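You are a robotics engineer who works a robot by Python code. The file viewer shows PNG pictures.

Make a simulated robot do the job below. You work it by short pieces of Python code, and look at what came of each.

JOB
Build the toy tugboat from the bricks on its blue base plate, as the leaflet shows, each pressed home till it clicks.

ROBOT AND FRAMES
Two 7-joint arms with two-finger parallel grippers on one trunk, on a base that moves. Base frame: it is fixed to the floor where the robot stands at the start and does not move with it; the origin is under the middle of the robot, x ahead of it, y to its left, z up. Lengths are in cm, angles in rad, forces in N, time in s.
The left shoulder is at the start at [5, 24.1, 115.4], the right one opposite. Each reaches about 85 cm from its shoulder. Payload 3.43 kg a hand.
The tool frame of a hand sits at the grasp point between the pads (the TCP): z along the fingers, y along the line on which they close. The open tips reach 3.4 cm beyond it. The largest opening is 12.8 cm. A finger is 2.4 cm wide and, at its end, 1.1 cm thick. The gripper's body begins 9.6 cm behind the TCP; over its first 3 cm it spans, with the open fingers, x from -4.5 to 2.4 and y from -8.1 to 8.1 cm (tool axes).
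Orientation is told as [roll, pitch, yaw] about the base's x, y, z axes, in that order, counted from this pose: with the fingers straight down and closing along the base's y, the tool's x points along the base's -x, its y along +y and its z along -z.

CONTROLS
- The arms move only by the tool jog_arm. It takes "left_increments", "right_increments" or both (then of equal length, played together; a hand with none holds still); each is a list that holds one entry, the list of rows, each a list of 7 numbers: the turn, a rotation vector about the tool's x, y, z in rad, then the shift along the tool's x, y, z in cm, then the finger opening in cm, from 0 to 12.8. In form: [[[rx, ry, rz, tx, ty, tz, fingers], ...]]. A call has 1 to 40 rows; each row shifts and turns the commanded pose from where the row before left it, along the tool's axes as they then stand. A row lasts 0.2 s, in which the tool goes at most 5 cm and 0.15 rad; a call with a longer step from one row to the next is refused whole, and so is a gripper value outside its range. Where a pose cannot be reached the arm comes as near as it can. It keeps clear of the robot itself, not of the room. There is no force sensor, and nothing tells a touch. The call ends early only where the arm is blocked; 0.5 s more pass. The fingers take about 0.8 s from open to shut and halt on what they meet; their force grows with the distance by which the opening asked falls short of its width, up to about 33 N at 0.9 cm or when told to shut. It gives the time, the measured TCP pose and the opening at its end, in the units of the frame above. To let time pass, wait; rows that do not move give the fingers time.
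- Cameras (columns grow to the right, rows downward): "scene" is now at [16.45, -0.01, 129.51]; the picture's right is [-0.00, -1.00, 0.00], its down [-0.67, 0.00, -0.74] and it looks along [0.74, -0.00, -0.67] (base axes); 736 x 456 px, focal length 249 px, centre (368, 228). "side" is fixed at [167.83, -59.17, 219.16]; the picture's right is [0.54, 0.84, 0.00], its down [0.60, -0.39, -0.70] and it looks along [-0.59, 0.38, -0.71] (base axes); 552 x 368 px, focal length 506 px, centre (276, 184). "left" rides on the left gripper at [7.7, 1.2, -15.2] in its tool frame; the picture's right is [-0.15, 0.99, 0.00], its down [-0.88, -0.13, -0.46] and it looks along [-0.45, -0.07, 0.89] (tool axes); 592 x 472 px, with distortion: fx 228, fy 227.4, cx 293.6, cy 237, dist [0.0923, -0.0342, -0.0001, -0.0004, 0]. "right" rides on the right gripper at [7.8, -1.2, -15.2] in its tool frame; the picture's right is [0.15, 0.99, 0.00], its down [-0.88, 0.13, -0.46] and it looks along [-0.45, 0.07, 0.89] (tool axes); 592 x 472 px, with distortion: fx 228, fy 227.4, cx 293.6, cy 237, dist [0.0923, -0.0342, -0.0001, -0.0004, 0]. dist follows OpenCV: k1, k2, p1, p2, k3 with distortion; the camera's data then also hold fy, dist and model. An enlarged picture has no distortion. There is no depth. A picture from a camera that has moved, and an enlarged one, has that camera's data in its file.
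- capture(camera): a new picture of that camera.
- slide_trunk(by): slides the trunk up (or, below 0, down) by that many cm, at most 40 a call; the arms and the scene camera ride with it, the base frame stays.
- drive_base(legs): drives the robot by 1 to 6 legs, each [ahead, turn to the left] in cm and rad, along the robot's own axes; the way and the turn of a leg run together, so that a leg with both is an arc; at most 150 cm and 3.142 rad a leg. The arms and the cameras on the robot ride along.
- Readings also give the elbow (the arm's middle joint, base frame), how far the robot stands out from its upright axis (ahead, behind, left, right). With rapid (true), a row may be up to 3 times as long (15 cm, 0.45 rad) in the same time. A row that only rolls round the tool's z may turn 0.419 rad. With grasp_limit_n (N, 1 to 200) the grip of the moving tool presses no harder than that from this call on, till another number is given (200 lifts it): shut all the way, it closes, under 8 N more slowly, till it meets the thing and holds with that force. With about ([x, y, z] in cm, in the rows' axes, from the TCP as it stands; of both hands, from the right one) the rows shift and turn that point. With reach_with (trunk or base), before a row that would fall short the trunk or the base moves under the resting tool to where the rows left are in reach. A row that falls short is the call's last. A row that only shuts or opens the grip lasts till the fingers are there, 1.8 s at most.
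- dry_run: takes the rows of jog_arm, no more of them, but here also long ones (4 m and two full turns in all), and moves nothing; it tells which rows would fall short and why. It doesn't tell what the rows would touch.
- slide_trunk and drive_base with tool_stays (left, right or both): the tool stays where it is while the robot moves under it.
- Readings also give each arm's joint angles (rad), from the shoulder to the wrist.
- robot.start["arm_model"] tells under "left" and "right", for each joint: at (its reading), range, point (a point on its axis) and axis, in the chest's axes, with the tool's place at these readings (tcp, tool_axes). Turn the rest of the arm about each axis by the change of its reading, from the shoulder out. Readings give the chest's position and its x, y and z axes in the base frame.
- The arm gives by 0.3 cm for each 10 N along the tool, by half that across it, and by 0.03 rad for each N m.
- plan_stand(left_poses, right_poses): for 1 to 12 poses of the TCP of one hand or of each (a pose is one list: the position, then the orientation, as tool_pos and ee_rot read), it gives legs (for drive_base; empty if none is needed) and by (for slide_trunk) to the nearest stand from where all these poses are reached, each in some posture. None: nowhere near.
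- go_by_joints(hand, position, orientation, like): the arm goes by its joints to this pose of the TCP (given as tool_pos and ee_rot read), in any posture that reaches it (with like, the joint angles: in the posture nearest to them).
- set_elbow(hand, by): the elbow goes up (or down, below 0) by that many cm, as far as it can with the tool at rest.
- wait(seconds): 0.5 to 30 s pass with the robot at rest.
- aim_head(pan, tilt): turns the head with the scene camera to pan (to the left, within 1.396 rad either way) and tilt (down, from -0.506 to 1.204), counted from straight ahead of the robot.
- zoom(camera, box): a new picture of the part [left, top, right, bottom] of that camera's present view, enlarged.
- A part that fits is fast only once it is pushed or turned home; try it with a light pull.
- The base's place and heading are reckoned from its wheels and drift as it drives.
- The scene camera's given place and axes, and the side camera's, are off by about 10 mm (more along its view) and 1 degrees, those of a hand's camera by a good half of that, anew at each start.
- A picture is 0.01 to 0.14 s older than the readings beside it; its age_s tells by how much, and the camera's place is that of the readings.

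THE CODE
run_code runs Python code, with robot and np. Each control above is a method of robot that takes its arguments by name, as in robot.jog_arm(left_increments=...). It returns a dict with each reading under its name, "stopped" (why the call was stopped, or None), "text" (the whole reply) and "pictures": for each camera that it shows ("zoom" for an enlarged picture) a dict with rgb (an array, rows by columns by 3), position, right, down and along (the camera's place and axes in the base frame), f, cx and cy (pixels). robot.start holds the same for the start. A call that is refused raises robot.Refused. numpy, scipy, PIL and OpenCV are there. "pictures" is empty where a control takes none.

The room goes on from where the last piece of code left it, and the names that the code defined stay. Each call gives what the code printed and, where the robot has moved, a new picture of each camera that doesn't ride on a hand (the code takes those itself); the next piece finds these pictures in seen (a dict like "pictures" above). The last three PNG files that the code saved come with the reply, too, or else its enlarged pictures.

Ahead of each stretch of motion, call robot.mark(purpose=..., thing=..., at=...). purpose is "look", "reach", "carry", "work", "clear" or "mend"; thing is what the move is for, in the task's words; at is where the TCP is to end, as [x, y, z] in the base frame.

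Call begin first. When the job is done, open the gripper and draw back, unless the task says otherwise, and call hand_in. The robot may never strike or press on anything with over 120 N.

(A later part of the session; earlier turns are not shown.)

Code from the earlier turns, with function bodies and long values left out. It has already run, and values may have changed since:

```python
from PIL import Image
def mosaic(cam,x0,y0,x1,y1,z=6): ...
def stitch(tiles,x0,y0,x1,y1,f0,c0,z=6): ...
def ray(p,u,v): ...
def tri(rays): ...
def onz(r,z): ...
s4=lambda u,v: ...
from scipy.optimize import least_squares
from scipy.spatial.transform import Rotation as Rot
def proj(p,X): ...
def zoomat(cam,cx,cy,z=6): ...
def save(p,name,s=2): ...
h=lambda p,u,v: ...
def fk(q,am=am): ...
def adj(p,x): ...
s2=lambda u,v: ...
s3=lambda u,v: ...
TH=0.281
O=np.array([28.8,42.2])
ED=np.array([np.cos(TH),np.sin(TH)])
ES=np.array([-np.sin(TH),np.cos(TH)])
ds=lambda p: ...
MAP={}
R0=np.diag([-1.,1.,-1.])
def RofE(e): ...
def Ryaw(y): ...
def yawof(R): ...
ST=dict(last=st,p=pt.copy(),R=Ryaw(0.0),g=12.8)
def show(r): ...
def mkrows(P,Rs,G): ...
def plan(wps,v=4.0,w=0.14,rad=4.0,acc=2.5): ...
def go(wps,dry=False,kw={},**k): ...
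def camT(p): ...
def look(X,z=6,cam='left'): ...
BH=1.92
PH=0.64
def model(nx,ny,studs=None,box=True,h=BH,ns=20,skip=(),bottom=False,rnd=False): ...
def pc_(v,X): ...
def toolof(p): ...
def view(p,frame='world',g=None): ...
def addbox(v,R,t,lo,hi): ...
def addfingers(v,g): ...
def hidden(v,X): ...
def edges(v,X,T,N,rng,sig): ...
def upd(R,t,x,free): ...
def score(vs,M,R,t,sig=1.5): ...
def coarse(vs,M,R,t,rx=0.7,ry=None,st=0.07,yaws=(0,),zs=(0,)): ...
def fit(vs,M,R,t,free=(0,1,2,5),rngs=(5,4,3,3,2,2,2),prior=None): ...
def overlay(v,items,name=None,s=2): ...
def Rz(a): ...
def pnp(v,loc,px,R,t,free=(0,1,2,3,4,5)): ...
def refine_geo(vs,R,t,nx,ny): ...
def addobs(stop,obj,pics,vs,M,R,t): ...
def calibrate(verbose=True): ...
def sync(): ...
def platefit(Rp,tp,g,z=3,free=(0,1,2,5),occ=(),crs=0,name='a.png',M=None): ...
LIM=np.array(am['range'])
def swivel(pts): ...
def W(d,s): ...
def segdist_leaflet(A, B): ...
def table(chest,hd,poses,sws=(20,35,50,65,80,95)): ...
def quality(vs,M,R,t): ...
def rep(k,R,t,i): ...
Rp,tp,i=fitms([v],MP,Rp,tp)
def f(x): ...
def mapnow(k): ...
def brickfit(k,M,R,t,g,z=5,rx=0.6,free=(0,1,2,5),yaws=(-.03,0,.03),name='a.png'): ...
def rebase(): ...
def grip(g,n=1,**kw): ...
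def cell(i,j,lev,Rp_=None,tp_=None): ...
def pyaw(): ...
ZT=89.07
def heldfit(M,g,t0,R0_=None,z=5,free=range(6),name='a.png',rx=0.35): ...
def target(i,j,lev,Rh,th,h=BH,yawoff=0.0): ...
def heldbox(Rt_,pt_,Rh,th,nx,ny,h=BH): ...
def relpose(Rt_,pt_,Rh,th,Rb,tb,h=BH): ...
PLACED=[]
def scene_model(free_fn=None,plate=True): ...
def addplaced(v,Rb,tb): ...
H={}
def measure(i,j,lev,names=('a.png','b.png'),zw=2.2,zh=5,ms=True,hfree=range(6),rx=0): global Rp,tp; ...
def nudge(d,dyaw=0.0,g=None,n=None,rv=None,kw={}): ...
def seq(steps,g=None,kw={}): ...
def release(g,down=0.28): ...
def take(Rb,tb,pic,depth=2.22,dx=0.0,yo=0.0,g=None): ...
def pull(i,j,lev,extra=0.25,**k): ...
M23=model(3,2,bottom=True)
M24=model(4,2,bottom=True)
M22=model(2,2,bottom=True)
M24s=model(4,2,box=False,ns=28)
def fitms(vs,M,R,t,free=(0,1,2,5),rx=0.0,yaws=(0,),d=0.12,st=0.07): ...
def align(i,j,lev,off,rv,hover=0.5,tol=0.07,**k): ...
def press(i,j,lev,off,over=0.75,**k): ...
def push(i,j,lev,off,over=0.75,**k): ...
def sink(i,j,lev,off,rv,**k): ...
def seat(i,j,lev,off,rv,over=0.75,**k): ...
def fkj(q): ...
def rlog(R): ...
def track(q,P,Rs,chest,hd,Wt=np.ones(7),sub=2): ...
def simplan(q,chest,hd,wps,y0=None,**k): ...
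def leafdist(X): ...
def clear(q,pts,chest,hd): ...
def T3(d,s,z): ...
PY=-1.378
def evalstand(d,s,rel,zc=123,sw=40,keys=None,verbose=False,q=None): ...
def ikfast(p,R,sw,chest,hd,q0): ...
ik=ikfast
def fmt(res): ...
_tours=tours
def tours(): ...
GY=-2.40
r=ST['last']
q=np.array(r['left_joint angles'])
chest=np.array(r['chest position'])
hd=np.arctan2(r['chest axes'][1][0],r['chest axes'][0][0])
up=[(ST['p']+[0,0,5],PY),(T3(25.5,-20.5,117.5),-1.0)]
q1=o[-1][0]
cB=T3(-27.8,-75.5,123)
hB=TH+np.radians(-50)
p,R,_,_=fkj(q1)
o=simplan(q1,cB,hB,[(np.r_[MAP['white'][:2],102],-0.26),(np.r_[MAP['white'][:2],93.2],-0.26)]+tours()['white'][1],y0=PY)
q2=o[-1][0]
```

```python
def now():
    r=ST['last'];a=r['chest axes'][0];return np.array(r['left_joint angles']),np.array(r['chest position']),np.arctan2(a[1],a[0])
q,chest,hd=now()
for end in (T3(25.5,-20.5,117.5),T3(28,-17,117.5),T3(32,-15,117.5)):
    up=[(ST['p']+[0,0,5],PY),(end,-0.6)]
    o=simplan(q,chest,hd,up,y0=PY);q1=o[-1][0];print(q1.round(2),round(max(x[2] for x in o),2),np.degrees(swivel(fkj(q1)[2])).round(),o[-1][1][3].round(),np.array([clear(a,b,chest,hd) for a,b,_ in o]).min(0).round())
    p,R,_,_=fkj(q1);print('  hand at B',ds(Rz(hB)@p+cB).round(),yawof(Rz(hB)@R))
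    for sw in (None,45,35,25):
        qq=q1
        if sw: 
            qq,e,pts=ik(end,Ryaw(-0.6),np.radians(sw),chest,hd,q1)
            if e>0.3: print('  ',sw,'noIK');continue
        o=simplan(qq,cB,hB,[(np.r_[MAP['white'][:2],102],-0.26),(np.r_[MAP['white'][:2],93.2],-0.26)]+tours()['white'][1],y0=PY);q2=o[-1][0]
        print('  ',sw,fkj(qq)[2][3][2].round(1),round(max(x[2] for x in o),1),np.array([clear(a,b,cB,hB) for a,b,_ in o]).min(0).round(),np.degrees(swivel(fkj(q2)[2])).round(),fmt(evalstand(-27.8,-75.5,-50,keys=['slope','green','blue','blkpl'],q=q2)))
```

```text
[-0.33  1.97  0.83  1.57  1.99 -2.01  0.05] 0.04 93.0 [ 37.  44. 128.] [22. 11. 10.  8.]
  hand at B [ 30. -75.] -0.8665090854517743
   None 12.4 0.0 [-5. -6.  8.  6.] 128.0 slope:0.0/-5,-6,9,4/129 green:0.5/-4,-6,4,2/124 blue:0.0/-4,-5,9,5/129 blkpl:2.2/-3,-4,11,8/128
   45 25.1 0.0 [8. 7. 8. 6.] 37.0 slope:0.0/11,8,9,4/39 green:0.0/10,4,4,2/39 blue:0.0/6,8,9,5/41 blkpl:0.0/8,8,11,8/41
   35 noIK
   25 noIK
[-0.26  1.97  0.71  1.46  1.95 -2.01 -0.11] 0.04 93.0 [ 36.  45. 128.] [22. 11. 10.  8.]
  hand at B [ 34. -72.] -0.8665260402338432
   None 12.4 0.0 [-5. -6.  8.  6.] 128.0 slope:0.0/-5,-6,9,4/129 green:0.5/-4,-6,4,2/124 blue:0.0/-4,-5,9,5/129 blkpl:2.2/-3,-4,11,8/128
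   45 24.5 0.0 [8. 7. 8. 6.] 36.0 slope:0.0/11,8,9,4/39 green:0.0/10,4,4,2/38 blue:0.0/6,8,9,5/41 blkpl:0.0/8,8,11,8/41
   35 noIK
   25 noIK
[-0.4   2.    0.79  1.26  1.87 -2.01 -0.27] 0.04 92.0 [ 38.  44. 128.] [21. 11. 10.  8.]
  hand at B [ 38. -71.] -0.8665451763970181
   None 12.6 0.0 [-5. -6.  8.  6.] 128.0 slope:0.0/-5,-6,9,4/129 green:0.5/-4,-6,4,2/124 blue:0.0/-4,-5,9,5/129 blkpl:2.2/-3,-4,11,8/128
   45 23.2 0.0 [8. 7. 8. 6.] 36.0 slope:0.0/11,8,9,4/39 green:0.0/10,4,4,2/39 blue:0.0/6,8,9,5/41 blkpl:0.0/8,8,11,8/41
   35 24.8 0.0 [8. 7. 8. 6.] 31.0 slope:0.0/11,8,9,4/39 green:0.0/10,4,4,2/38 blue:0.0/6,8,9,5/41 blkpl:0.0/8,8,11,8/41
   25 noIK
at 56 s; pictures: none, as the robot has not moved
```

```python
def safe(wps,need=1.5):
    q,chest,hd=now();o=simplan(q,chest,hd,[(a[0],a[1]) for a in wps],y0=ST['yaw']);C=np.array([clear(a,b,chest,hd) for a,b,_ in o]).min(0)
    print('sim: reach err %.1f'%max(x[2] for x in o),'clear',C.round(1),'q',o[-1][0].round(2),'elbow',o[-1][1][3].round(1),'sw %.0f'%np.degrees(swivel(fkj(o[-1][0])[2])))
    return C.min()>need
robot.mark(purpose='reach',thing='white 2x4 brick',at=[96.1,-22.7,93.2])
w=[(ST['p']+[0,0,5],ST['yaw'],4.8),(T3(29,-17,117.5),-0.45,4.8)]
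if safe(w) and go(w,rad=3):
    r=robot.set_elbow(hand='left',by=11.5);show(r);ST['last']=r;print(np.degrees(swivel(fkj(now()[0])[2])))
    r=robot.slide_trunk(by=7.5);show(r);ST['last']=r;print(r['trunk travel left (down, up)'],r['stands out'],r['right_tool_pos'])
```

```text
sim: reach err 0.0 clear [21.8 10.9  9.9  8.1] q [-0.32  1.98  0.76  1.41  1.93 -2.01  0.02] elbow [ 36.5  44.3 127.8] sw 93
t 58.6 pos [61.37, 33.85, 117.49] rot [-0.001, -0.002, -0.451] g 4.84 elb [36.84, 44.18, 127.6] q [-0.318, 1.983, 0.756, 1.415, 1.934, -2.007, 0.017] chest [9.81, -1.54, 115.33] base [9.91, -1.36, -0.323] stop None
   err [-0.01 -0.06 -0.01] rows 11
t 60.1 pos [61.35, 33.84, 117.48] rot [-0.001, -0.004, -0.455] g 4.84 elb [31.63, 37.6, 138.93] q [-0.045, 2.454, -0.086, 1.419, 2.464, -1.587, -0.29] chest [9.77, -1.39, 115.25] base [9.91, -1.36, -0.323] stop None
47.70011559417355
t 61.6 pos [61.21, 33.96, 124.98] rot [0.0, -0.004, -0.453] g 4.84 elb [31.38, 37.53, 146.59] q [-0.045, 2.456, -0.086, 1.421, 2.468, -1.587, -0.29] chest [9.84, -1.37, 122.66] base [9.91, -1.36, -0.323] stop None
[-39.9, 0.3] [42.2, 28.0, 56.7, 36.4] [37.54, -14.07, 129.3]
at 62 s; pictures: scene, side
```

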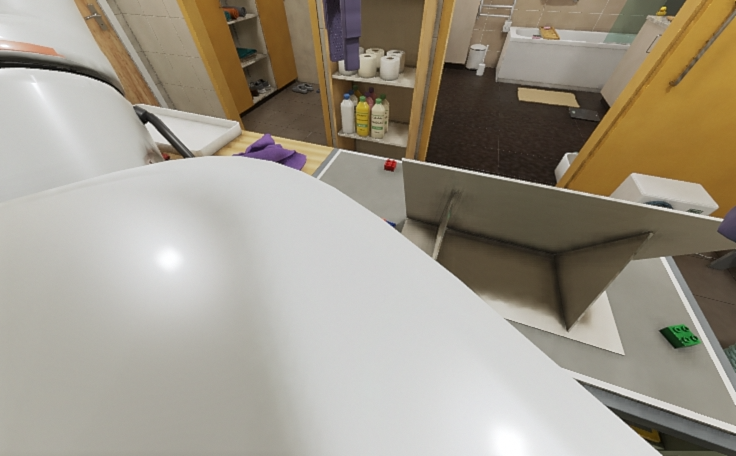

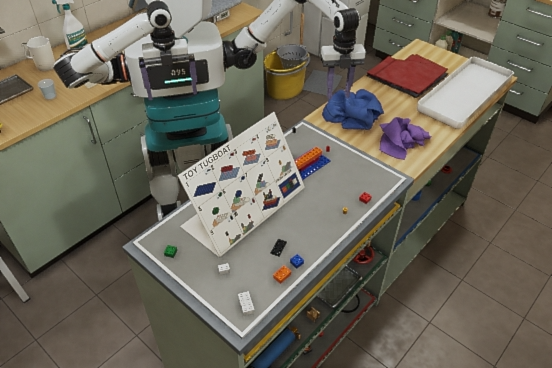

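```python
q,chest,hd=now();c=ds(chest);goal=np.array([-27.9,-75.5]);d=goal-c;a=np.arctan2(d[1],d[0])+TH
legs=[[0,float(a-hd)],[float(np.linalg.norm(d)),0],[0,float(hB-a)]];print(legs)
r=robot.drive_base(legs=legs);show(r);ST['last']=r;print(r['text'].splitlines()[-1]);q,chest,hd=now();print(ds(chest),np.degrees(hd-TH),ds(np.array(r['left_tool_pos'])))
p=robot.capture(camera='left')['pictures']['left'];save(p,'a.png')
```

```text
[[0, -0.9030945326533237], [38.970711336231176, 0], [0, 0.6365325451391286]]
t 68.4 pos [82.35, -17.13, 125.04] rot [-0.001, -0.003, -0.711] g 4.84 elb [54.65, -5.97, 146.44] q [-0.045, 2.454, -0.084, 1.417, 2.464, -1.59, -0.29] chest [23.67, -38.08, 122.77] base [23.67, -38.43, -0.581] stop None
head pan, tilt: [0.951, 0.85]
[-27.19176812 -75.7086722 ] -49.523203666762996 [ 34.99650231 -71.85329656]
at 68 s; pictures: scene, side, a.png
```

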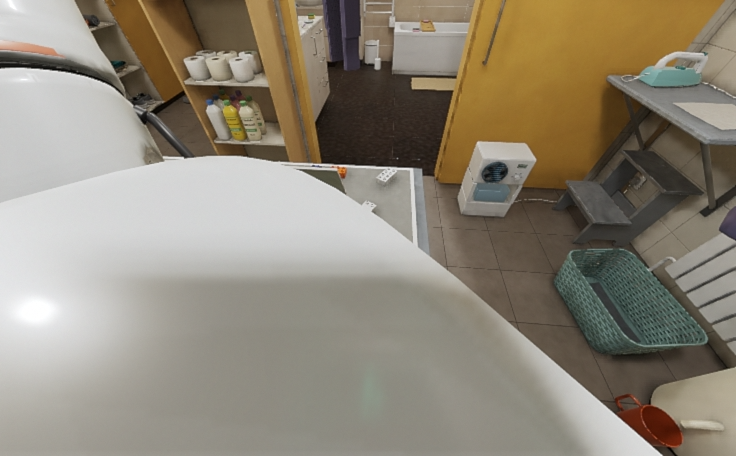

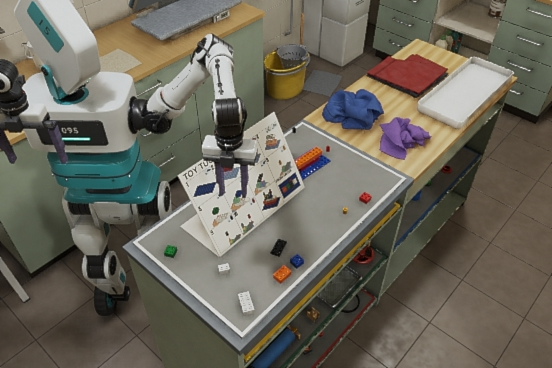

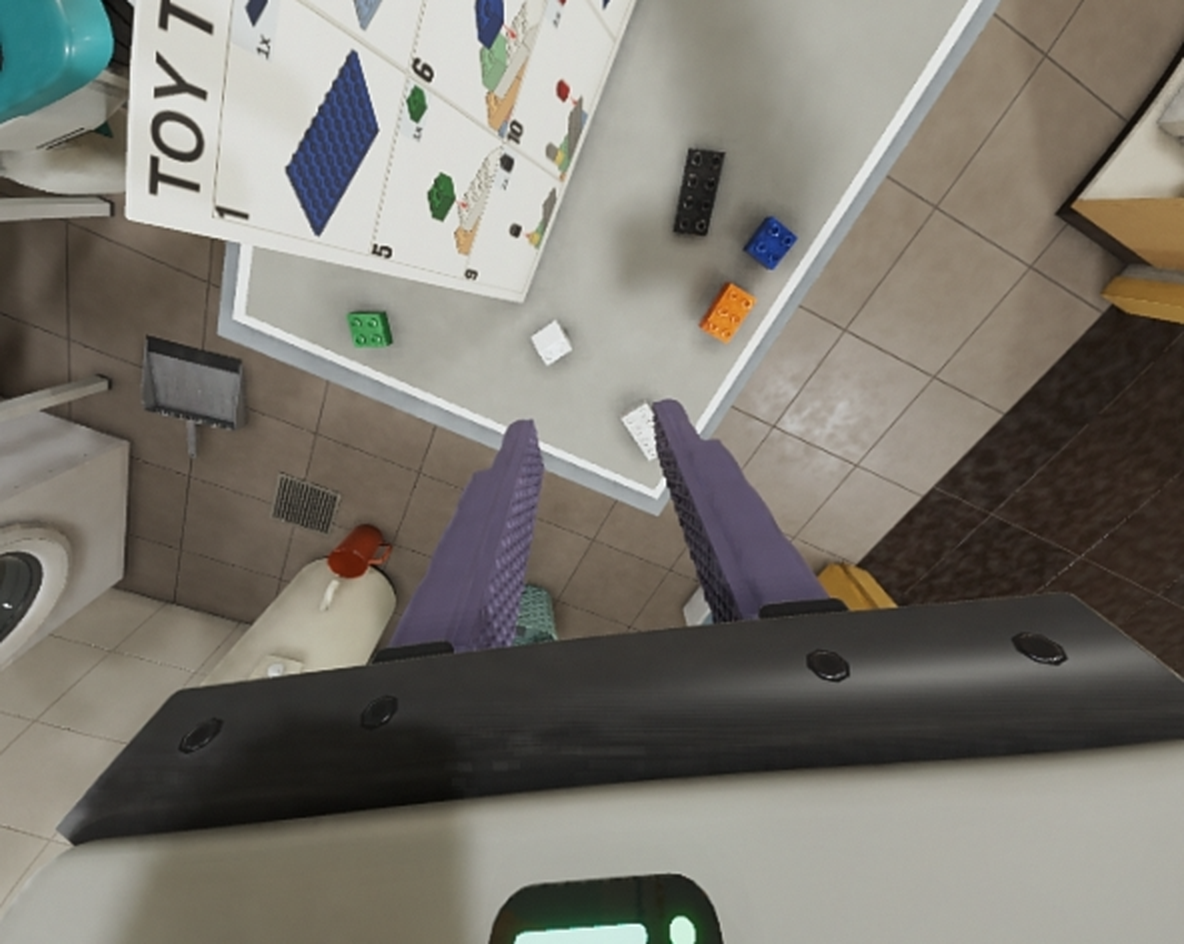

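```python
Rt_,pt_=sync();ST.update(p=pt_.copy(),R=Ryaw(yawof(Rt_)),yaw=yawof(Rt_))
MBP=model(4,2,bottom=True,h=PH);MSL=model(1,2,box=False,ns=36)
NEW={};ims=[]
for k,M,hh in (('green',M22,BH),('blue',M22,BH),('blkpl',MBP,PH),('or23',M23,BH),('white',M24,BH)):
    m=MAP[k];t0=np.array([m[0],m[1],ZT+hh]);p=look(t0,6);v=view(p);addfingers(v,4.84)
    R,t=coarse([v],M,Rz(m[2]),t0,1.9,st=0.11,yaws=(-.05,0,.05))
    R,t,i=fitms([v],M,R,t,free=(0,1,5),rx=0.2,yaws=(-.025,0,.025));rep(k,R,t,i);print('    map',m.round(2));NEW[k]=(R,t)
    u=pc_(v,t[None])[0].astype(int)*2;im=overlay(v,[(M,R,t)]);im=np.pad(im,((250,250),(250,250),(0,0)));ims.append(im[u[1]:u[1]+500,u[0]:u[0]+500])
p=look([81.6,-22.3,91],6);v=view(p);pSL=p;ims.append(overlay(v,[])[226:726,342:842])
Image.fromarray(np.vstack([np.hstack(ims[:3]),np.hstack(ims[3:])])).save('a.png')
pl=look([70,-25,100],1.6);save(pl,'b.png')
```

```text
tool by cam [ 82.518 -17.239 124.945] read [82.35, -17.13, 125.04] cmd [ 61.377  33.909 117.5  ]
green [ 66.522 -33.02   90.99 ] [ 0.      0.     -0.8341] n 271 med 0.26 q 0.61
    map [ 66.86 -33.78  -0.83]
blue [91.292 -1.332 90.99 ] [ 0.      0.     -1.4355] n 280 med 0.25 q 0.82
    map [91.21 -1.41 -1.43]
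blkpl [83.256 -2.909 89.71 ] [ 0.      0.     -0.9786] n 500 med 0.25 q 0.65
    map [83.17 -3.14 -0.97]
or23 [92.97  -7.938 90.99 ] [ 0.     0.    -1.348] n 373 med 0.25 q 0.8
    map [93.   -8.09 -1.33]
white [ 95.783 -22.357  90.99 ] [ 0.      0.     -0.2727] n 312 med 0.25 q 0.68
    map [ 96.08 -22.66  -0.26]
at 68 s; pictures: a.png, b.png
```

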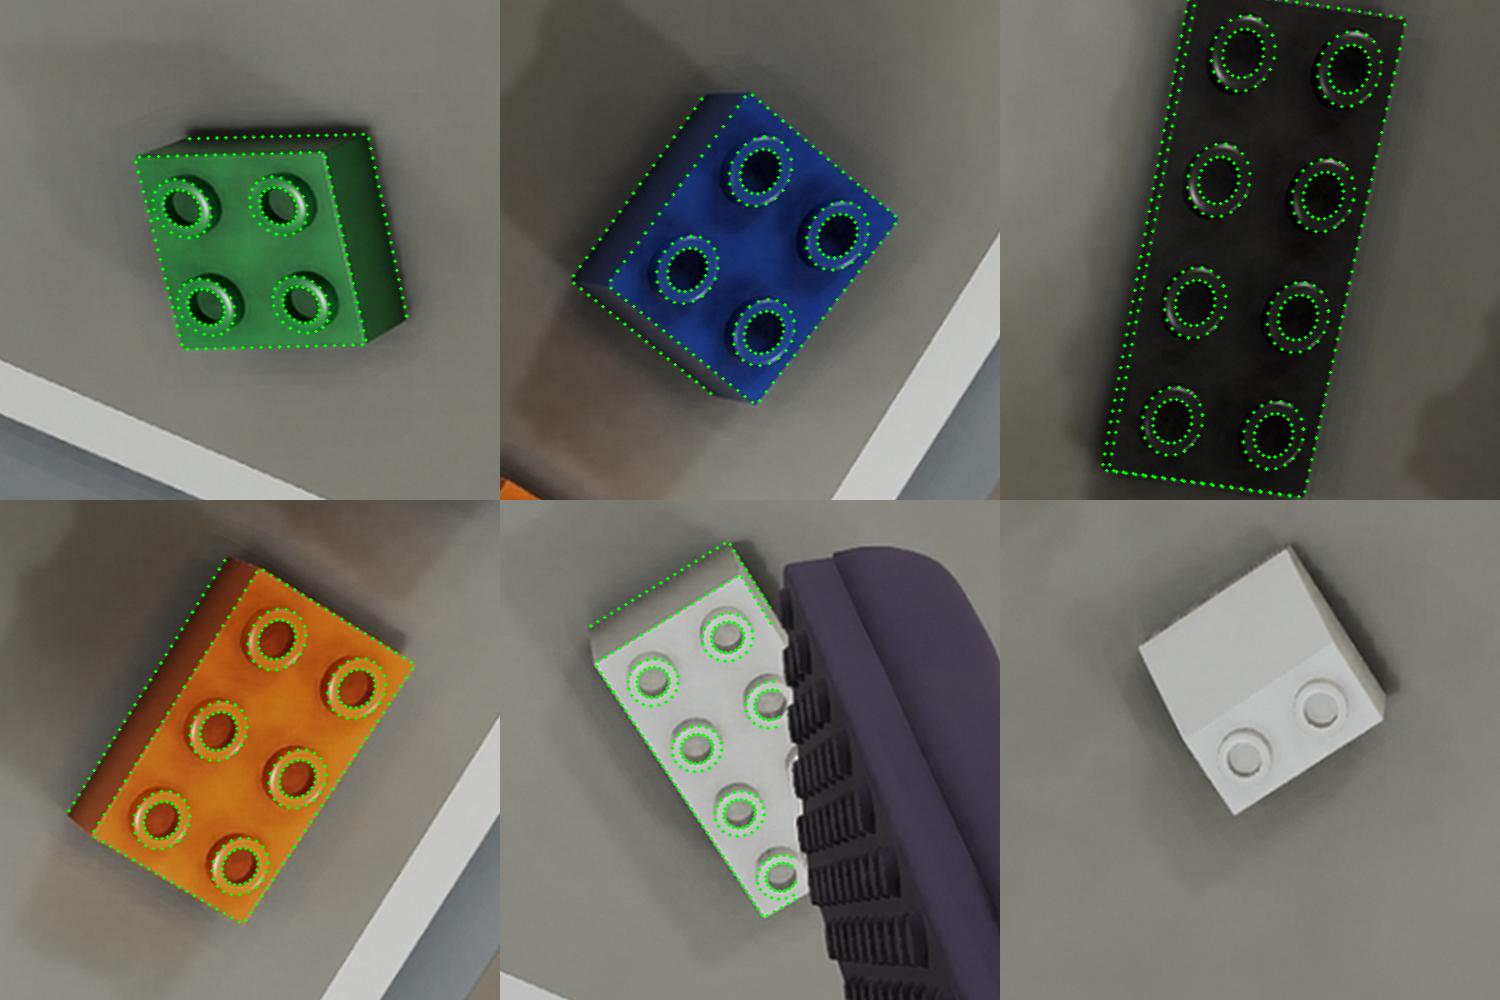

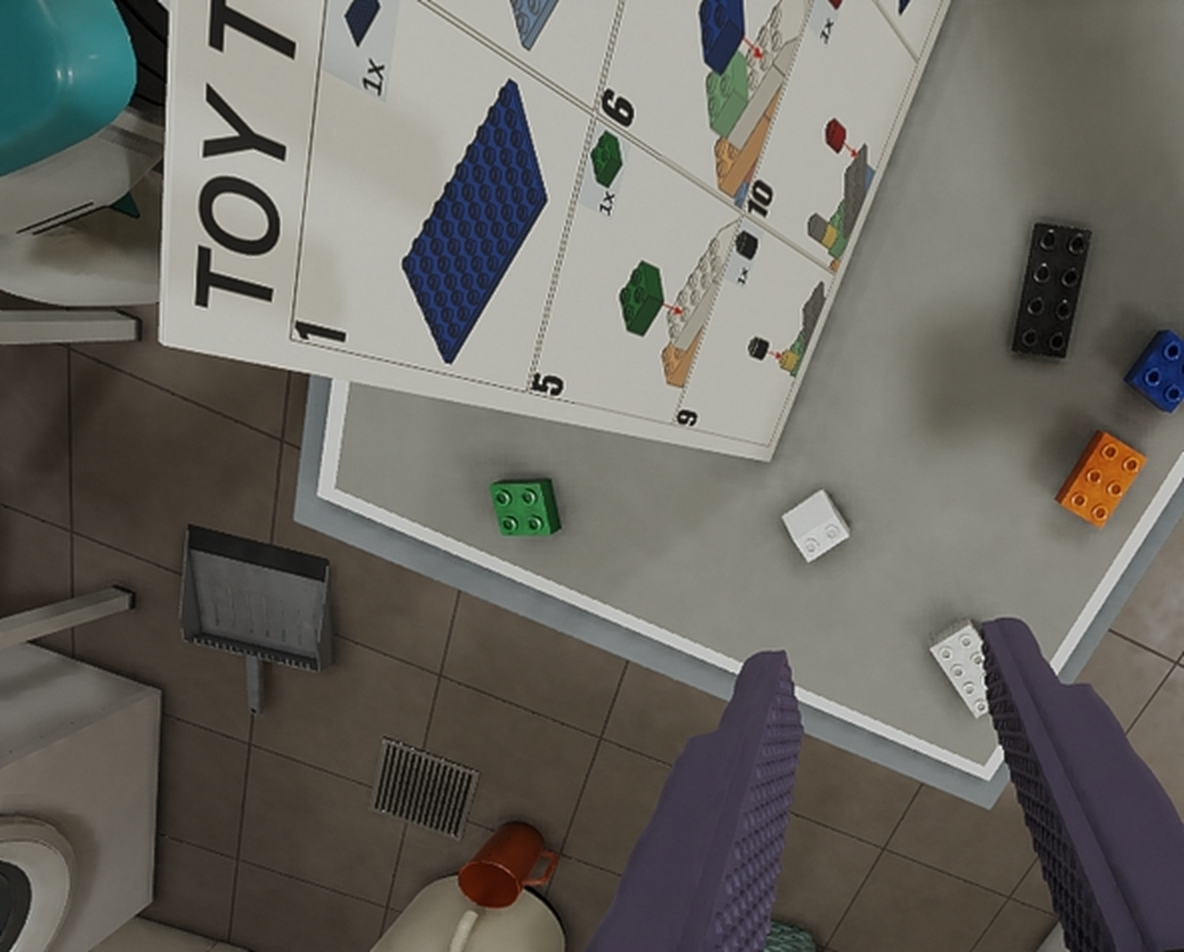

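```python
v=view(pl)
def vray(v,u,w):
    d=v['R']@np.array([(u-v['cx'])/v['f'],(w-v['cy'])/v['f'],1]);return v['c'],d/np.linalg.norm(d)
b=onz(vray(v,770/2,461/2),ZT+0.2);print('bottom',ds(b))
for z in (115,116,117): print('top',z,ds(onz(vray(v,161/2,344/2),z)))
vs_=view(pSL);a=onz(vray(vs_,(1244-1000+342)/2,(757-500+226)/2),ZT+BH+.42);b=onz(vray(vs_,(1322-1000+342)/2,(705-500+226)/2),ZT+BH+.42)
d=b-a;print(a,b,np.linalg.norm(d));ys=np.arctan2(d[1],d[0])-np.pi/2
NEW['slope']=(Rz(ys),(a+b)/2*[1,1,0]+[0,0,ZT+BH]);print(ys,NEW['slope'][1])
Rw,tw=NEW['white'];yw=np.arctan2(Rw[1,0],Rw[0,0])
robot.mark(purpose='reach',thing='white 2x4 brick',at=[float(tw[0]),float(tw[1]),93.2])
w=[([tw[0],tw[1],101],yw,4.8),([tw[0],tw[1],96],yw,4.8)]
if safe(w,4) and go(w,rad=3):
    Rw,tw,pw,vw=brickfit('white',M24,Rw,tw,4.8,z=4)
```

```text
bottom [ 28.52733931 -73.77341388]
top 115 [ 12.97335594 -73.77885763]
top 116 [ 13.7271912  -73.43283712]
top 117 [ 14.48102646 -73.08681661]
[ 81.70702946 -22.78050135  91.41      ] [ 82.16756474 -21.20622817  91.41      ] 1.6402526556816865
-0.2845972685405811 [ 81.9372971  -21.99336476  90.99      ]
sim: reach err 0.0 clear [ 7.7 13.3 25.7 16.3] q [-1.02  2.43  0.12  1.05  2.6  -1.04  0.02] elbow [ 69.9 -15.5 133.3] sw 26
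t 70.8 pos [95.67, -22.39, 96.13] rot [-0.003, -0.002, -0.271] g 4.84 elb [69.83, -13.21, 131.85] q [-1.049, 2.328, 0.314, 1.052, 2.388, -1.103, 0.112] chest [23.68, -38.11, 122.77] base [23.67, -38.43, -0.581] stop None
   err [-0.11 -0.03  0.13] rows 11
white [ 95.757 -22.523  90.971] [ 0.      0.     -0.2724] n 457 med 0.25 q 0.69
at 71 s; pictures: scene, side, a.png
```

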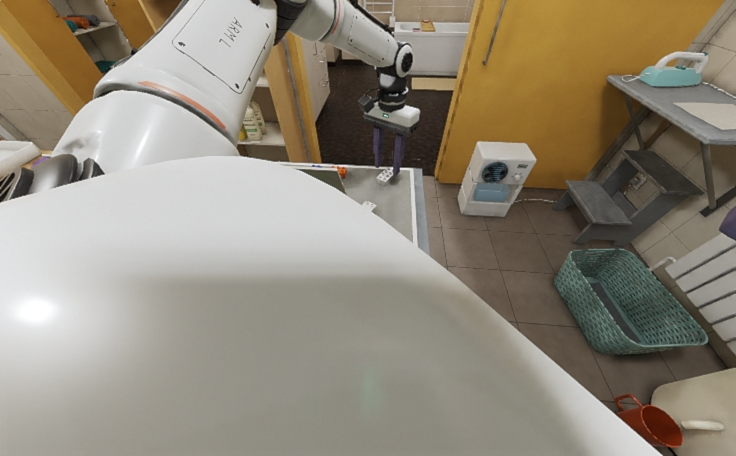

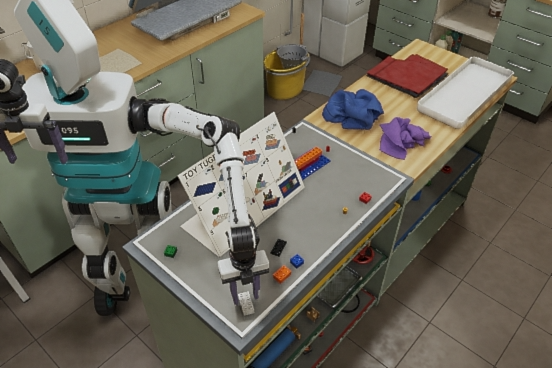

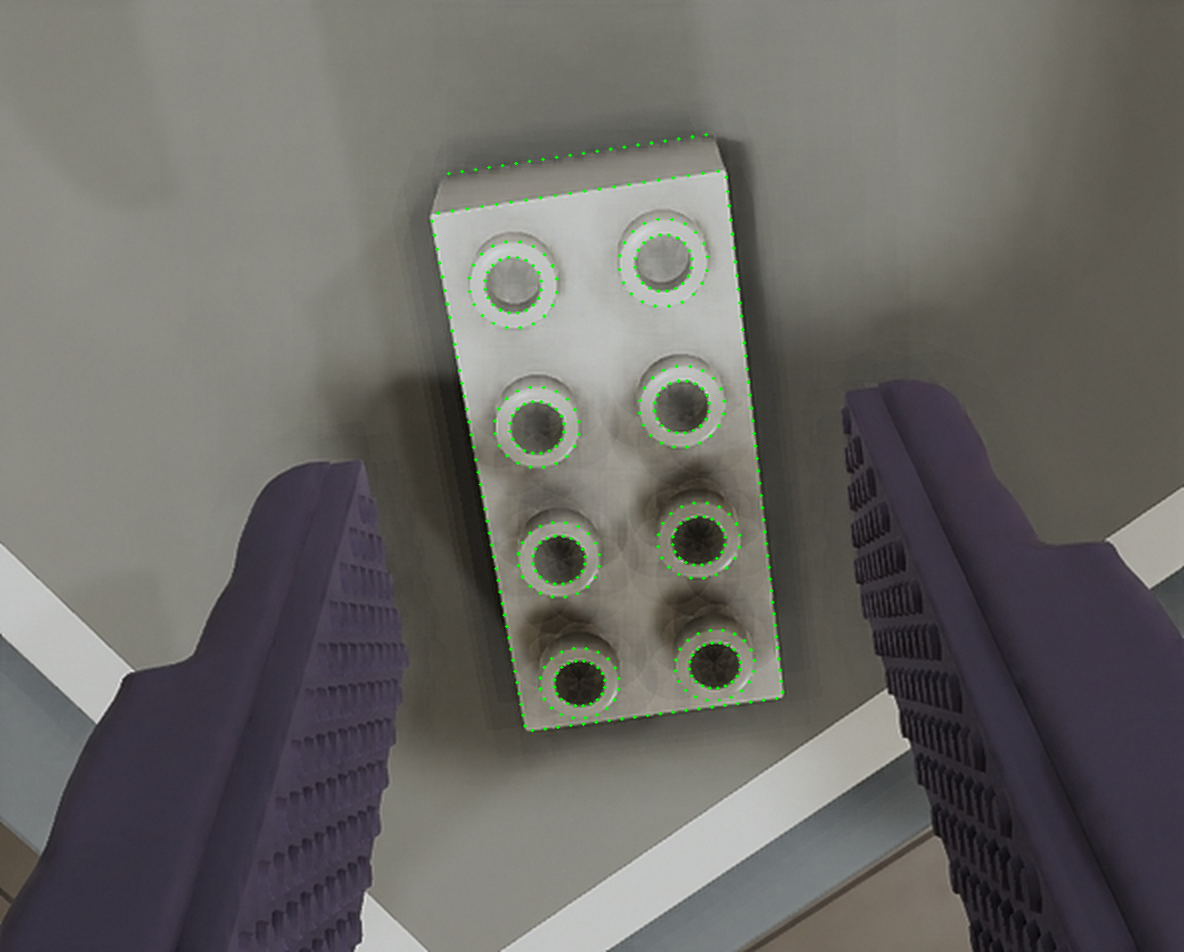

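```python
def leafdist(X):
    X=np.atleast_2d(X);d=(X[:,:2]-O)@ED;s=(X[:,:2]-O)@ES;e=np.array([13.7-28.5,116.2-89.07]);L=np.linalg.norm(e);e/=L
    a=np.clip((d-28.5)*e[0]+(X[:,2]-89.07)*e[1],0,L);ds_=s-np.clip(s,-74.0,-30.8)
    return np.sqrt((d-28.5-a*e[0])**2+(X[:,2]-89.07-a*e[1])**2+ds_**2)
take(Rw,tw,pw)
Rh,th,ph,vh=heldfit(M24s,3.2,[0,0,2.2],z=4.0,name=None)
H.clear();H.update(name='white 2x4 brick',M=M24s,R=Rh,t=th,nx=4,ny=2,h=BH,yo=0)
pT,RT=target(4.5,2.5,2*BH+1.0,R0,th)
robot.mark(purpose='carry',thing=H['name'],at=list(map(float,pT-[0,0,1])))
p0=ST['p'].copy()
w=[(p0*[1,1,0]+[0,0,101.5],ST['yaw'],0),(T3(36,-24,102.5),pyaw(),0),(pT*[1,1,0]+[0,0,101.5],pyaw(),0),(pT,pyaw(),0)]
if safe(w,3) and go(w,rad=5):
    Rt_,pt_=toolof(robot.capture(camera='left')['pictures']['left'])
    pP=look(tp+[0,0,3],2.0);save(pP,'b.png')
```

```text
t 73.1 pos [95.79, -22.36, 93.36] rot [-0.004, -0.003, -0.271] g 3.05 elb [70.66, -13.56, 130.38] q [-1.124, 2.325, 0.337, 1.038, 2.391, -1.051, 0.106] chest [23.68, -38.11, 122.77] base [23.67, -38.43, -0.581] stop None
held [ 0.029 -0.013  2.265] rot [ 0.0018 -0.0043  0.0011] 443 0.25 0.64
sim: reach err 0.0 clear [6.5 6.6 8.1 5.1] q [ 1.    2.46 -1.85  1.34  2.21 -1.11 -2.14] elbow [ 36.5   7.6 134.6] sw 46
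t 78.1 pos [55.17, 27.59, 98.74] rot [0.001, 0.0, -1.379] g 3.05 elb [36.32, 7.43, 134.21] q [1.016, 2.459, -1.841, 1.33, 2.197, -1.122, -2.135] chest [23.68, -38.11, 122.75] base [23.68, -38.43, -0.581] stop None
   err [-0.08 -0.04 -0.01] rows 23
at 78 s; pictures: scene, side, b.png
```

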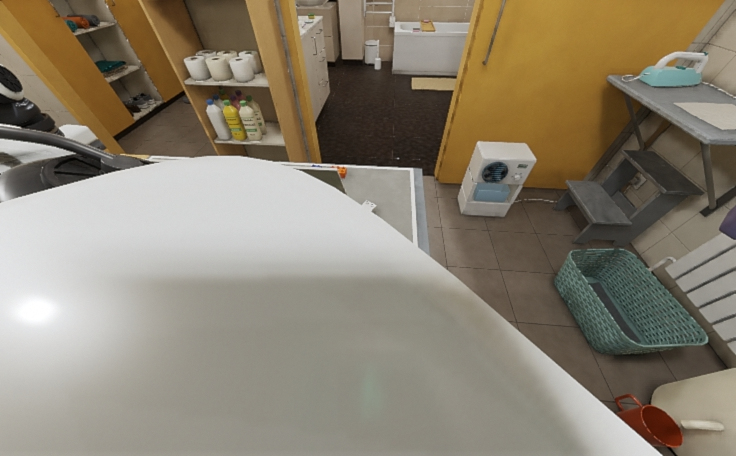

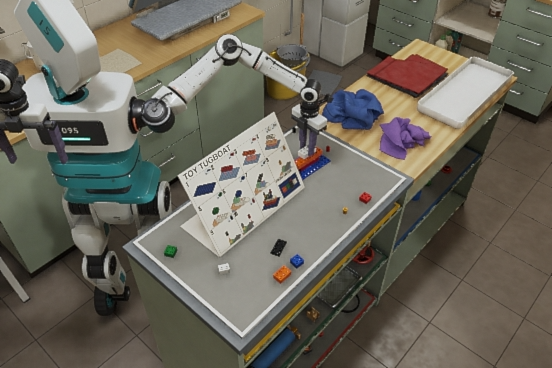

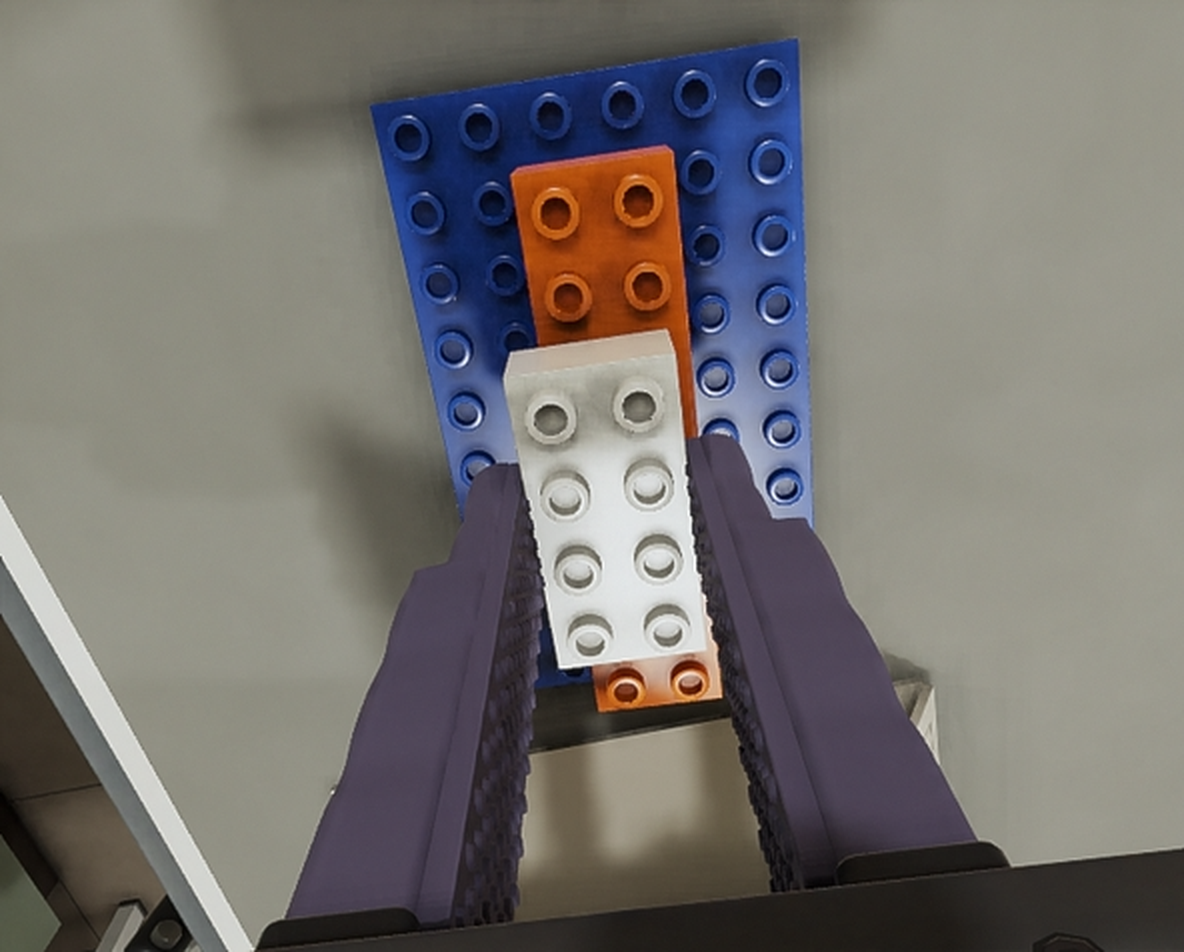

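```python
v=view(pP)
def replate(v,a,b):
    global Rp,tp
    A=onz(vray(v,a[0]/2,a[1]/2),89.72);B=onz(vray(v,b[0]/2,b[1]/2),89.72);y=(A-B)/np.linalg.norm(A-B)
    Rp=Rz(np.arctan2(y[1],y[0])-np.pi/2);tp=(A+B)/2-Rp@[7.97,0,0];print(np.linalg.norm(A-B),tp,pyaw())
tp_old=tp.copy();Rp_old=Rp.copy()
replate(v,(371,105),(799,39))
off,rv=measure(4.5,2.5,2*BH,zh=4.0)
```

```text
9.543392767755321 [55.68848057 27.88240136 89.72      ] -1.390479378019268
held [ 0.067 -0.015  2.221] [0.004 0.004 0.   ] 430 0.65 | plate [55.65 27.91 89.73] [-0.003 -0.003  1.753] 1422 0.7
OFFSET [0.075 0.47  0.972] rot [ 0.0012 -0.0027  0.0094]
at 78 s; pictures: a.png, b.png
```

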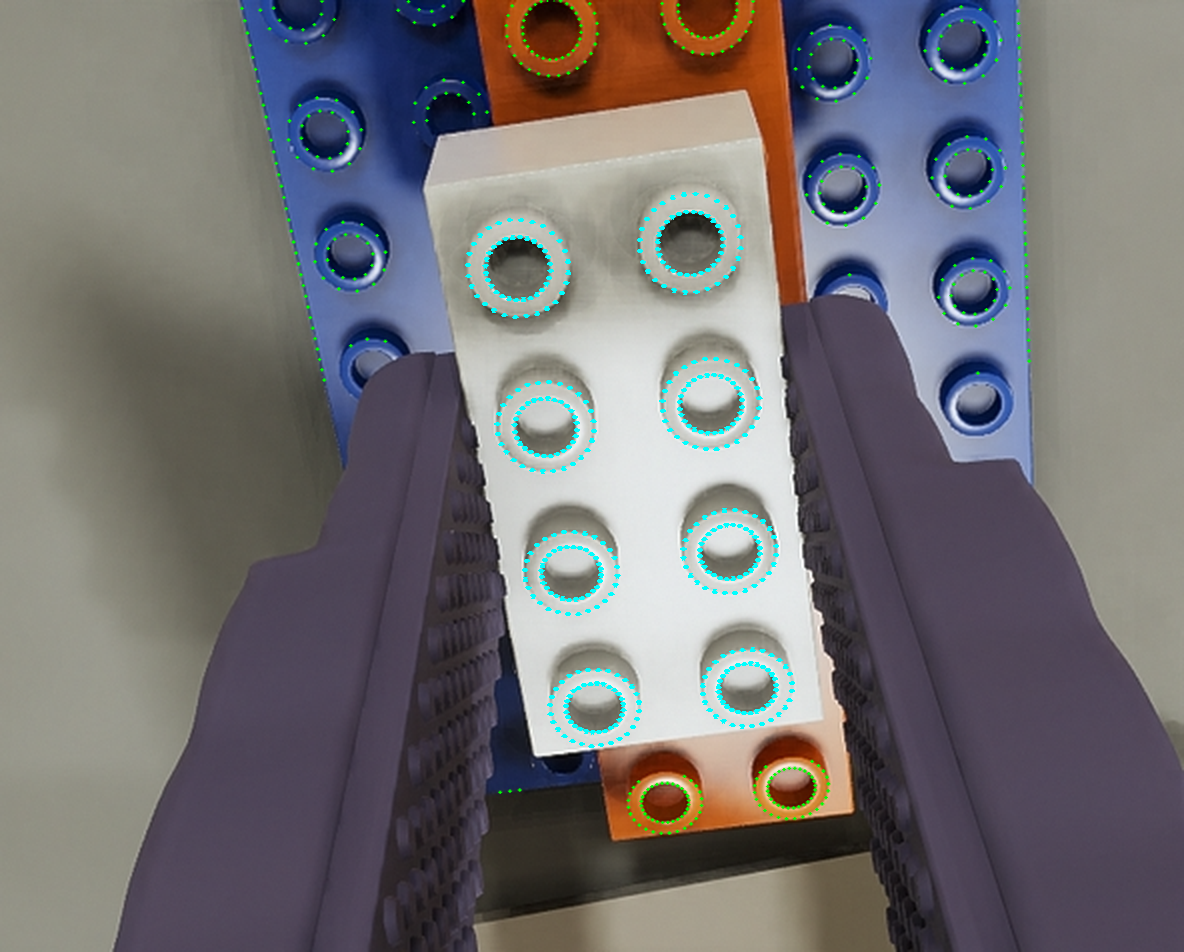

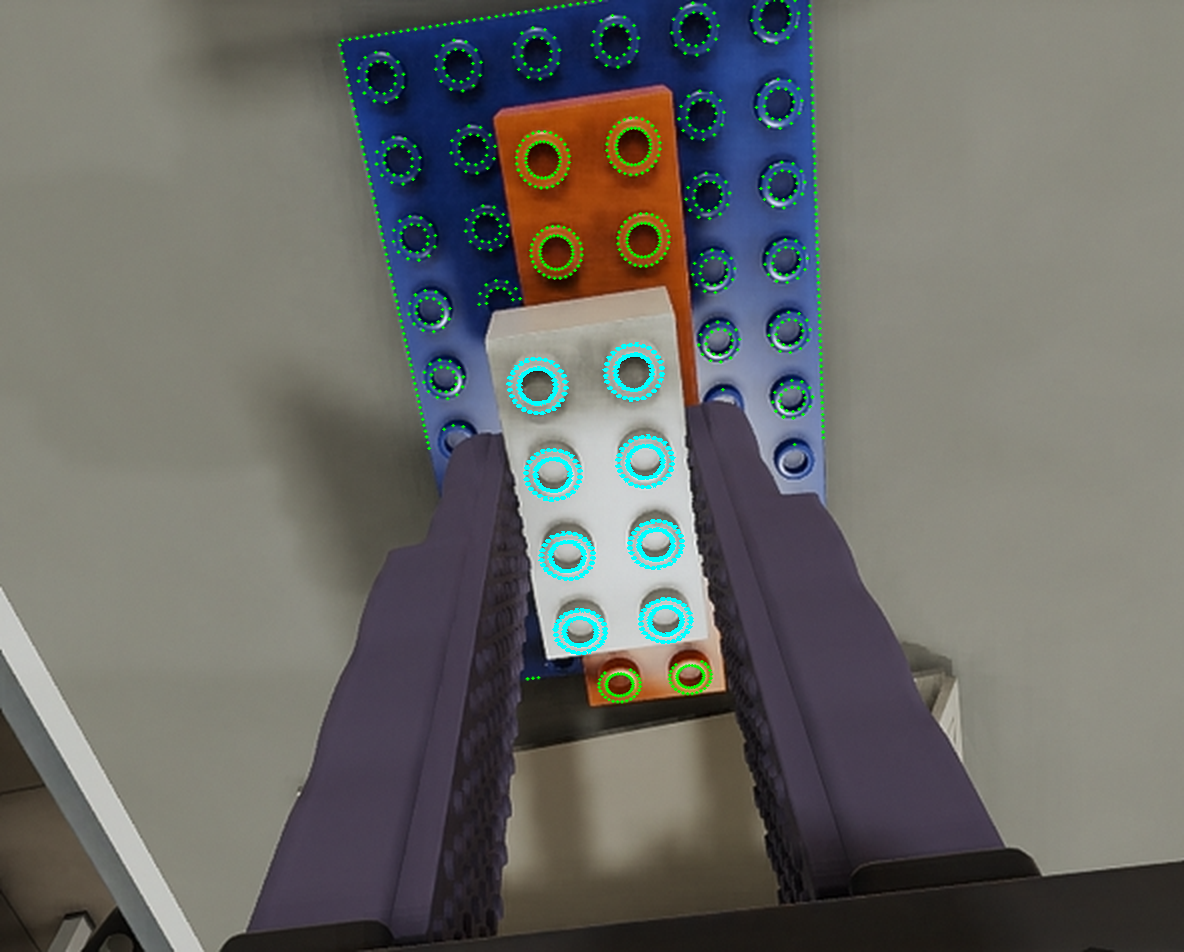

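```python
off,rv=seat(4.5,2.5,2*BH,off,rv,over=0.9,zh=4.0)
```

```text
t 78.9 pos [55.66, 27.58, 98.35] rot [0.002, 0.0, -1.387] g 3.05 elb [36.53, 8.06, 134.14] q [1.023, 2.443, -1.845, 1.323, 2.192, -1.115, -2.133] chest [23.67, -38.11, 122.75] base [23.67, -38.43, -0.581] stop None
   err [-0.06 -0.06  0.08]
held [ 0.051 -0.016  2.255] [0.006 0.    0.001] 430 0.63 | plate [55.84 27.65 89.82] [-0.003 -0.002  1.754] 1524 0.71
OFFSET [-0.056 -0.036  0.441] rot [-0.0013  0.0006  0.0016]
t 79.6 pos [55.78, 27.71, 98.28] rot [0.002, 0.0, -1.387] g 3.05 elb [36.71, 7.91, 133.91] q [1.026, 2.44, -1.848, 1.318, 2.19, -1.117, -2.136] chest [23.67, -38.12, 122.75] base [23.67, -38.43, -0.581] stop None
   err [0.1  0.02 0.12]
held [ 0.048 -0.015  2.263] [ 0.006 -0.001  0.   ] 426 0.63 | plate [55.66 27.72 89.82] [-0.002 -0.     1.753] 1535 0.71
OFFSET [-0.027 -0.004  0.335] rot [-0.0016  0.0024  0.0006]
t 80.9 pos [55.63, 27.67, 97.79] rot [0.006, 0.004, -1.386] g 3.05 elb [36.32, 7.92, 133.92] q [1.038, 2.438, -1.859, 1.318, 2.183, -1.105, -2.133] chest [23.59, -38.44, 122.73] base [23.68, -38.43, -0.581] stop None
   err [-0.05 -0.02  0.75]
held [ 0.05  -0.016  2.256] [0.005 0.001 0.   ] 428 0.63 | plate [55.72 27.74 89.88] [-0.004 -0.003  1.754] 1555 0.71
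OFFSET [-0.021 -0.002  0.005] rot [-0.0066 -0.0033  0.0024]
at 81 s; pictures: scene, side, a.png
```

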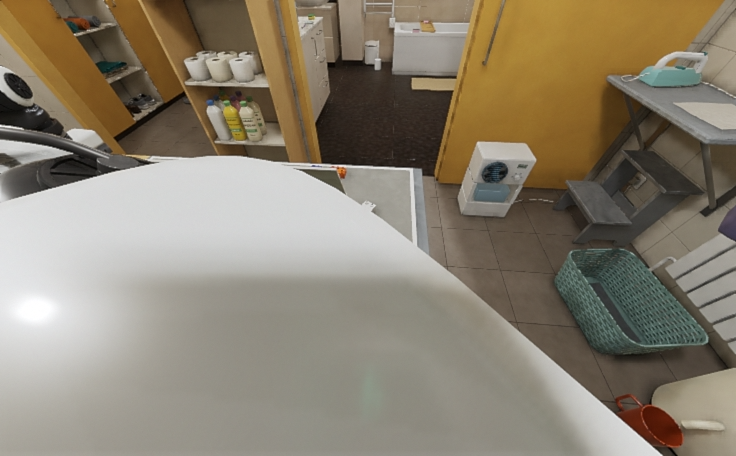

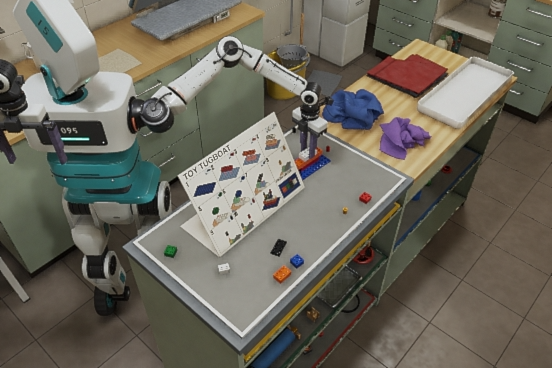

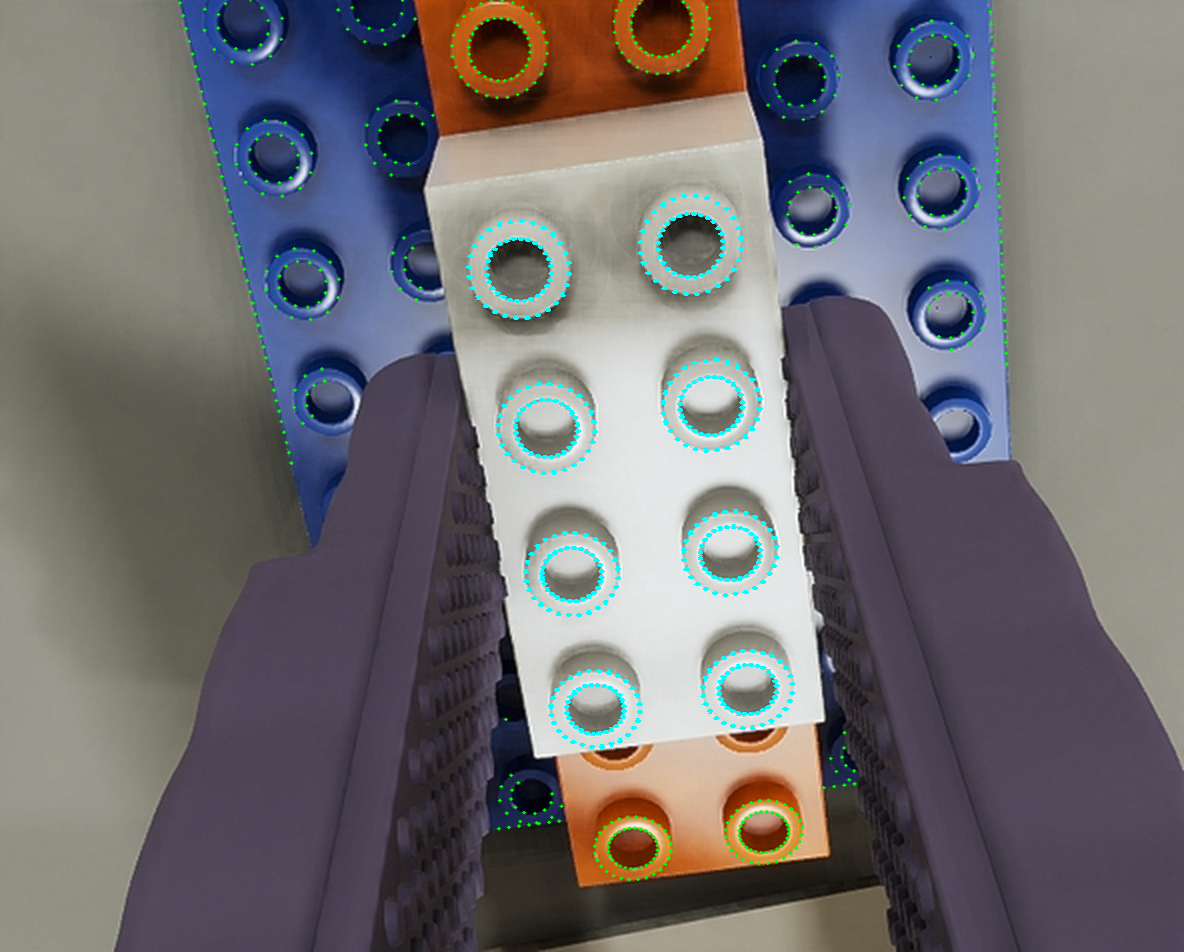

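```python
def lines(segs,step=0.1):
    P=[];T=[]
    for A,B in segs:
        A=np.array(A,float);B=np.array(B,float);L=np.linalg.norm(B-A);n=int(L/step);t=(np.arange(n)+.5)/n
        P.append(A+np.outer(t,B-A));T.append(np.tile((B-A)/L,(n,1)))
    P=np.vstack(P);return P,np.vstack(T),np.tile([0,0,1.],(len(P),1))
def cat(*Ms): return tuple(np.vstack([m[k] for m in Ms]) for k in range(3))
def slopemodel(lip=0.35):
    a,b,c=0.77,1.57,-2.37;z=-(BH-lip)
    return cat(MSL,lines([((a,-b,0),(a,b,0)),((a,b,0),(-.8,b,0)),((a,-b,0),(-.8,-b,0)),((-.8,-b,0),(-.8,b,0)),((-.8,b,0),(c,b,z)),((-.8,-b,0),(c,-b,z)),((c,-b,z),(c,b,z))]))
if pull(4.5,2.5,2*BH,zh=4.0):
    release(4.8,0.3);tp[2]=89.82
    PLACED.append(('white',4.5,2.5,3*BH,4,2,M24s,0,BH))
    Rs_,ts_=NEW['slope'];ys=np.arctan2(Rs_[1,0],Rs_[0,0]);g=ts_+Rs_@[-0.7,0,0]
    robot.mark(purpose='reach',thing='white slope brick',at=[float(g[0]),float(g[1]),93.0])
    p0=ST['p'].copy()
    w=[(p0*[1,1,0]+[0,0,102],ST['yaw'],4.8),(T3(36,-24,103),ST['yaw'],4.8),(T3(37,-72,102),ys,4.8),([g[0],g[1],99],ys,4.8),([g[0],g[1],96],ys,4.8)]
    if safe(w,3) and go(w,rad=5):
        Rs_,ts_,ps_,vs_=brickfit('slope',slopemodel(),Rs_,ts_,4.8,z=5,name='b.png',free=(0,1,5))
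```

```text
t 81.8 pos [55.75, 27.52, 97.97] rot [0.0, 0.0, -1.387] g 3.05 elb [36.77, 7.87, 133.62] q [1.014, 2.438, -1.854, 1.319, 2.206, -1.107, -2.142] chest [23.57, -38.21, 122.5] base [23.68, -38.43, -0.581] stop None
   err [ 0.07 -0.17 -0.12]
held [ 0.051 -0.015  2.257] [ 0.006 -0.     0.   ] 427 0.63 | plate [55.78 27.76 89.94] [0.    0.002 1.75 ] 1546 0.71
OFFSET [-0.021 -0.    -0.005] rot [-0.0052 -0.0018  0.0023]
plate rose 0.06 HOLDS
t 82.9 pos [55.59, 27.72, 97.67] rot [0.0, 0.0, -1.387] g 4.85 elb [36.75, 7.78, 133.98] q [1.019, 2.435, -1.859, 1.318, 2.204, -1.103, -2.142] chest [23.56, -38.21, 122.51] base [23.67, -38.43, -0.581] stop None
sim: reach err 0.0 clear [11.   6.7  8.4  4. ] q [-0.51  2.32 -0.13  1.83  2.21 -0.8   0.44] elbow [ 63.6  -8.2 139.7] sw 35
t 87.5 pos [81.17, -21.88, 96.13] rot [-0.001, -0.002, -0.289] g 4.85 elb [63.61, -7.65, 139.65] q [-0.503, 2.299, -0.126, 1.841, 2.183, -0.799, 0.461] chest [23.65, -38.2, 122.82] base [23.67, -38.43, -0.581] stop None
   err [-0.1  -0.08  0.13] rows 21
slope [ 81.944 -22.123  90.99 ] [ 0.     0.    -0.301] n 292 med 0.5 q 0.51
at 88 s; pictures: scene, side, a.png, b.png
```

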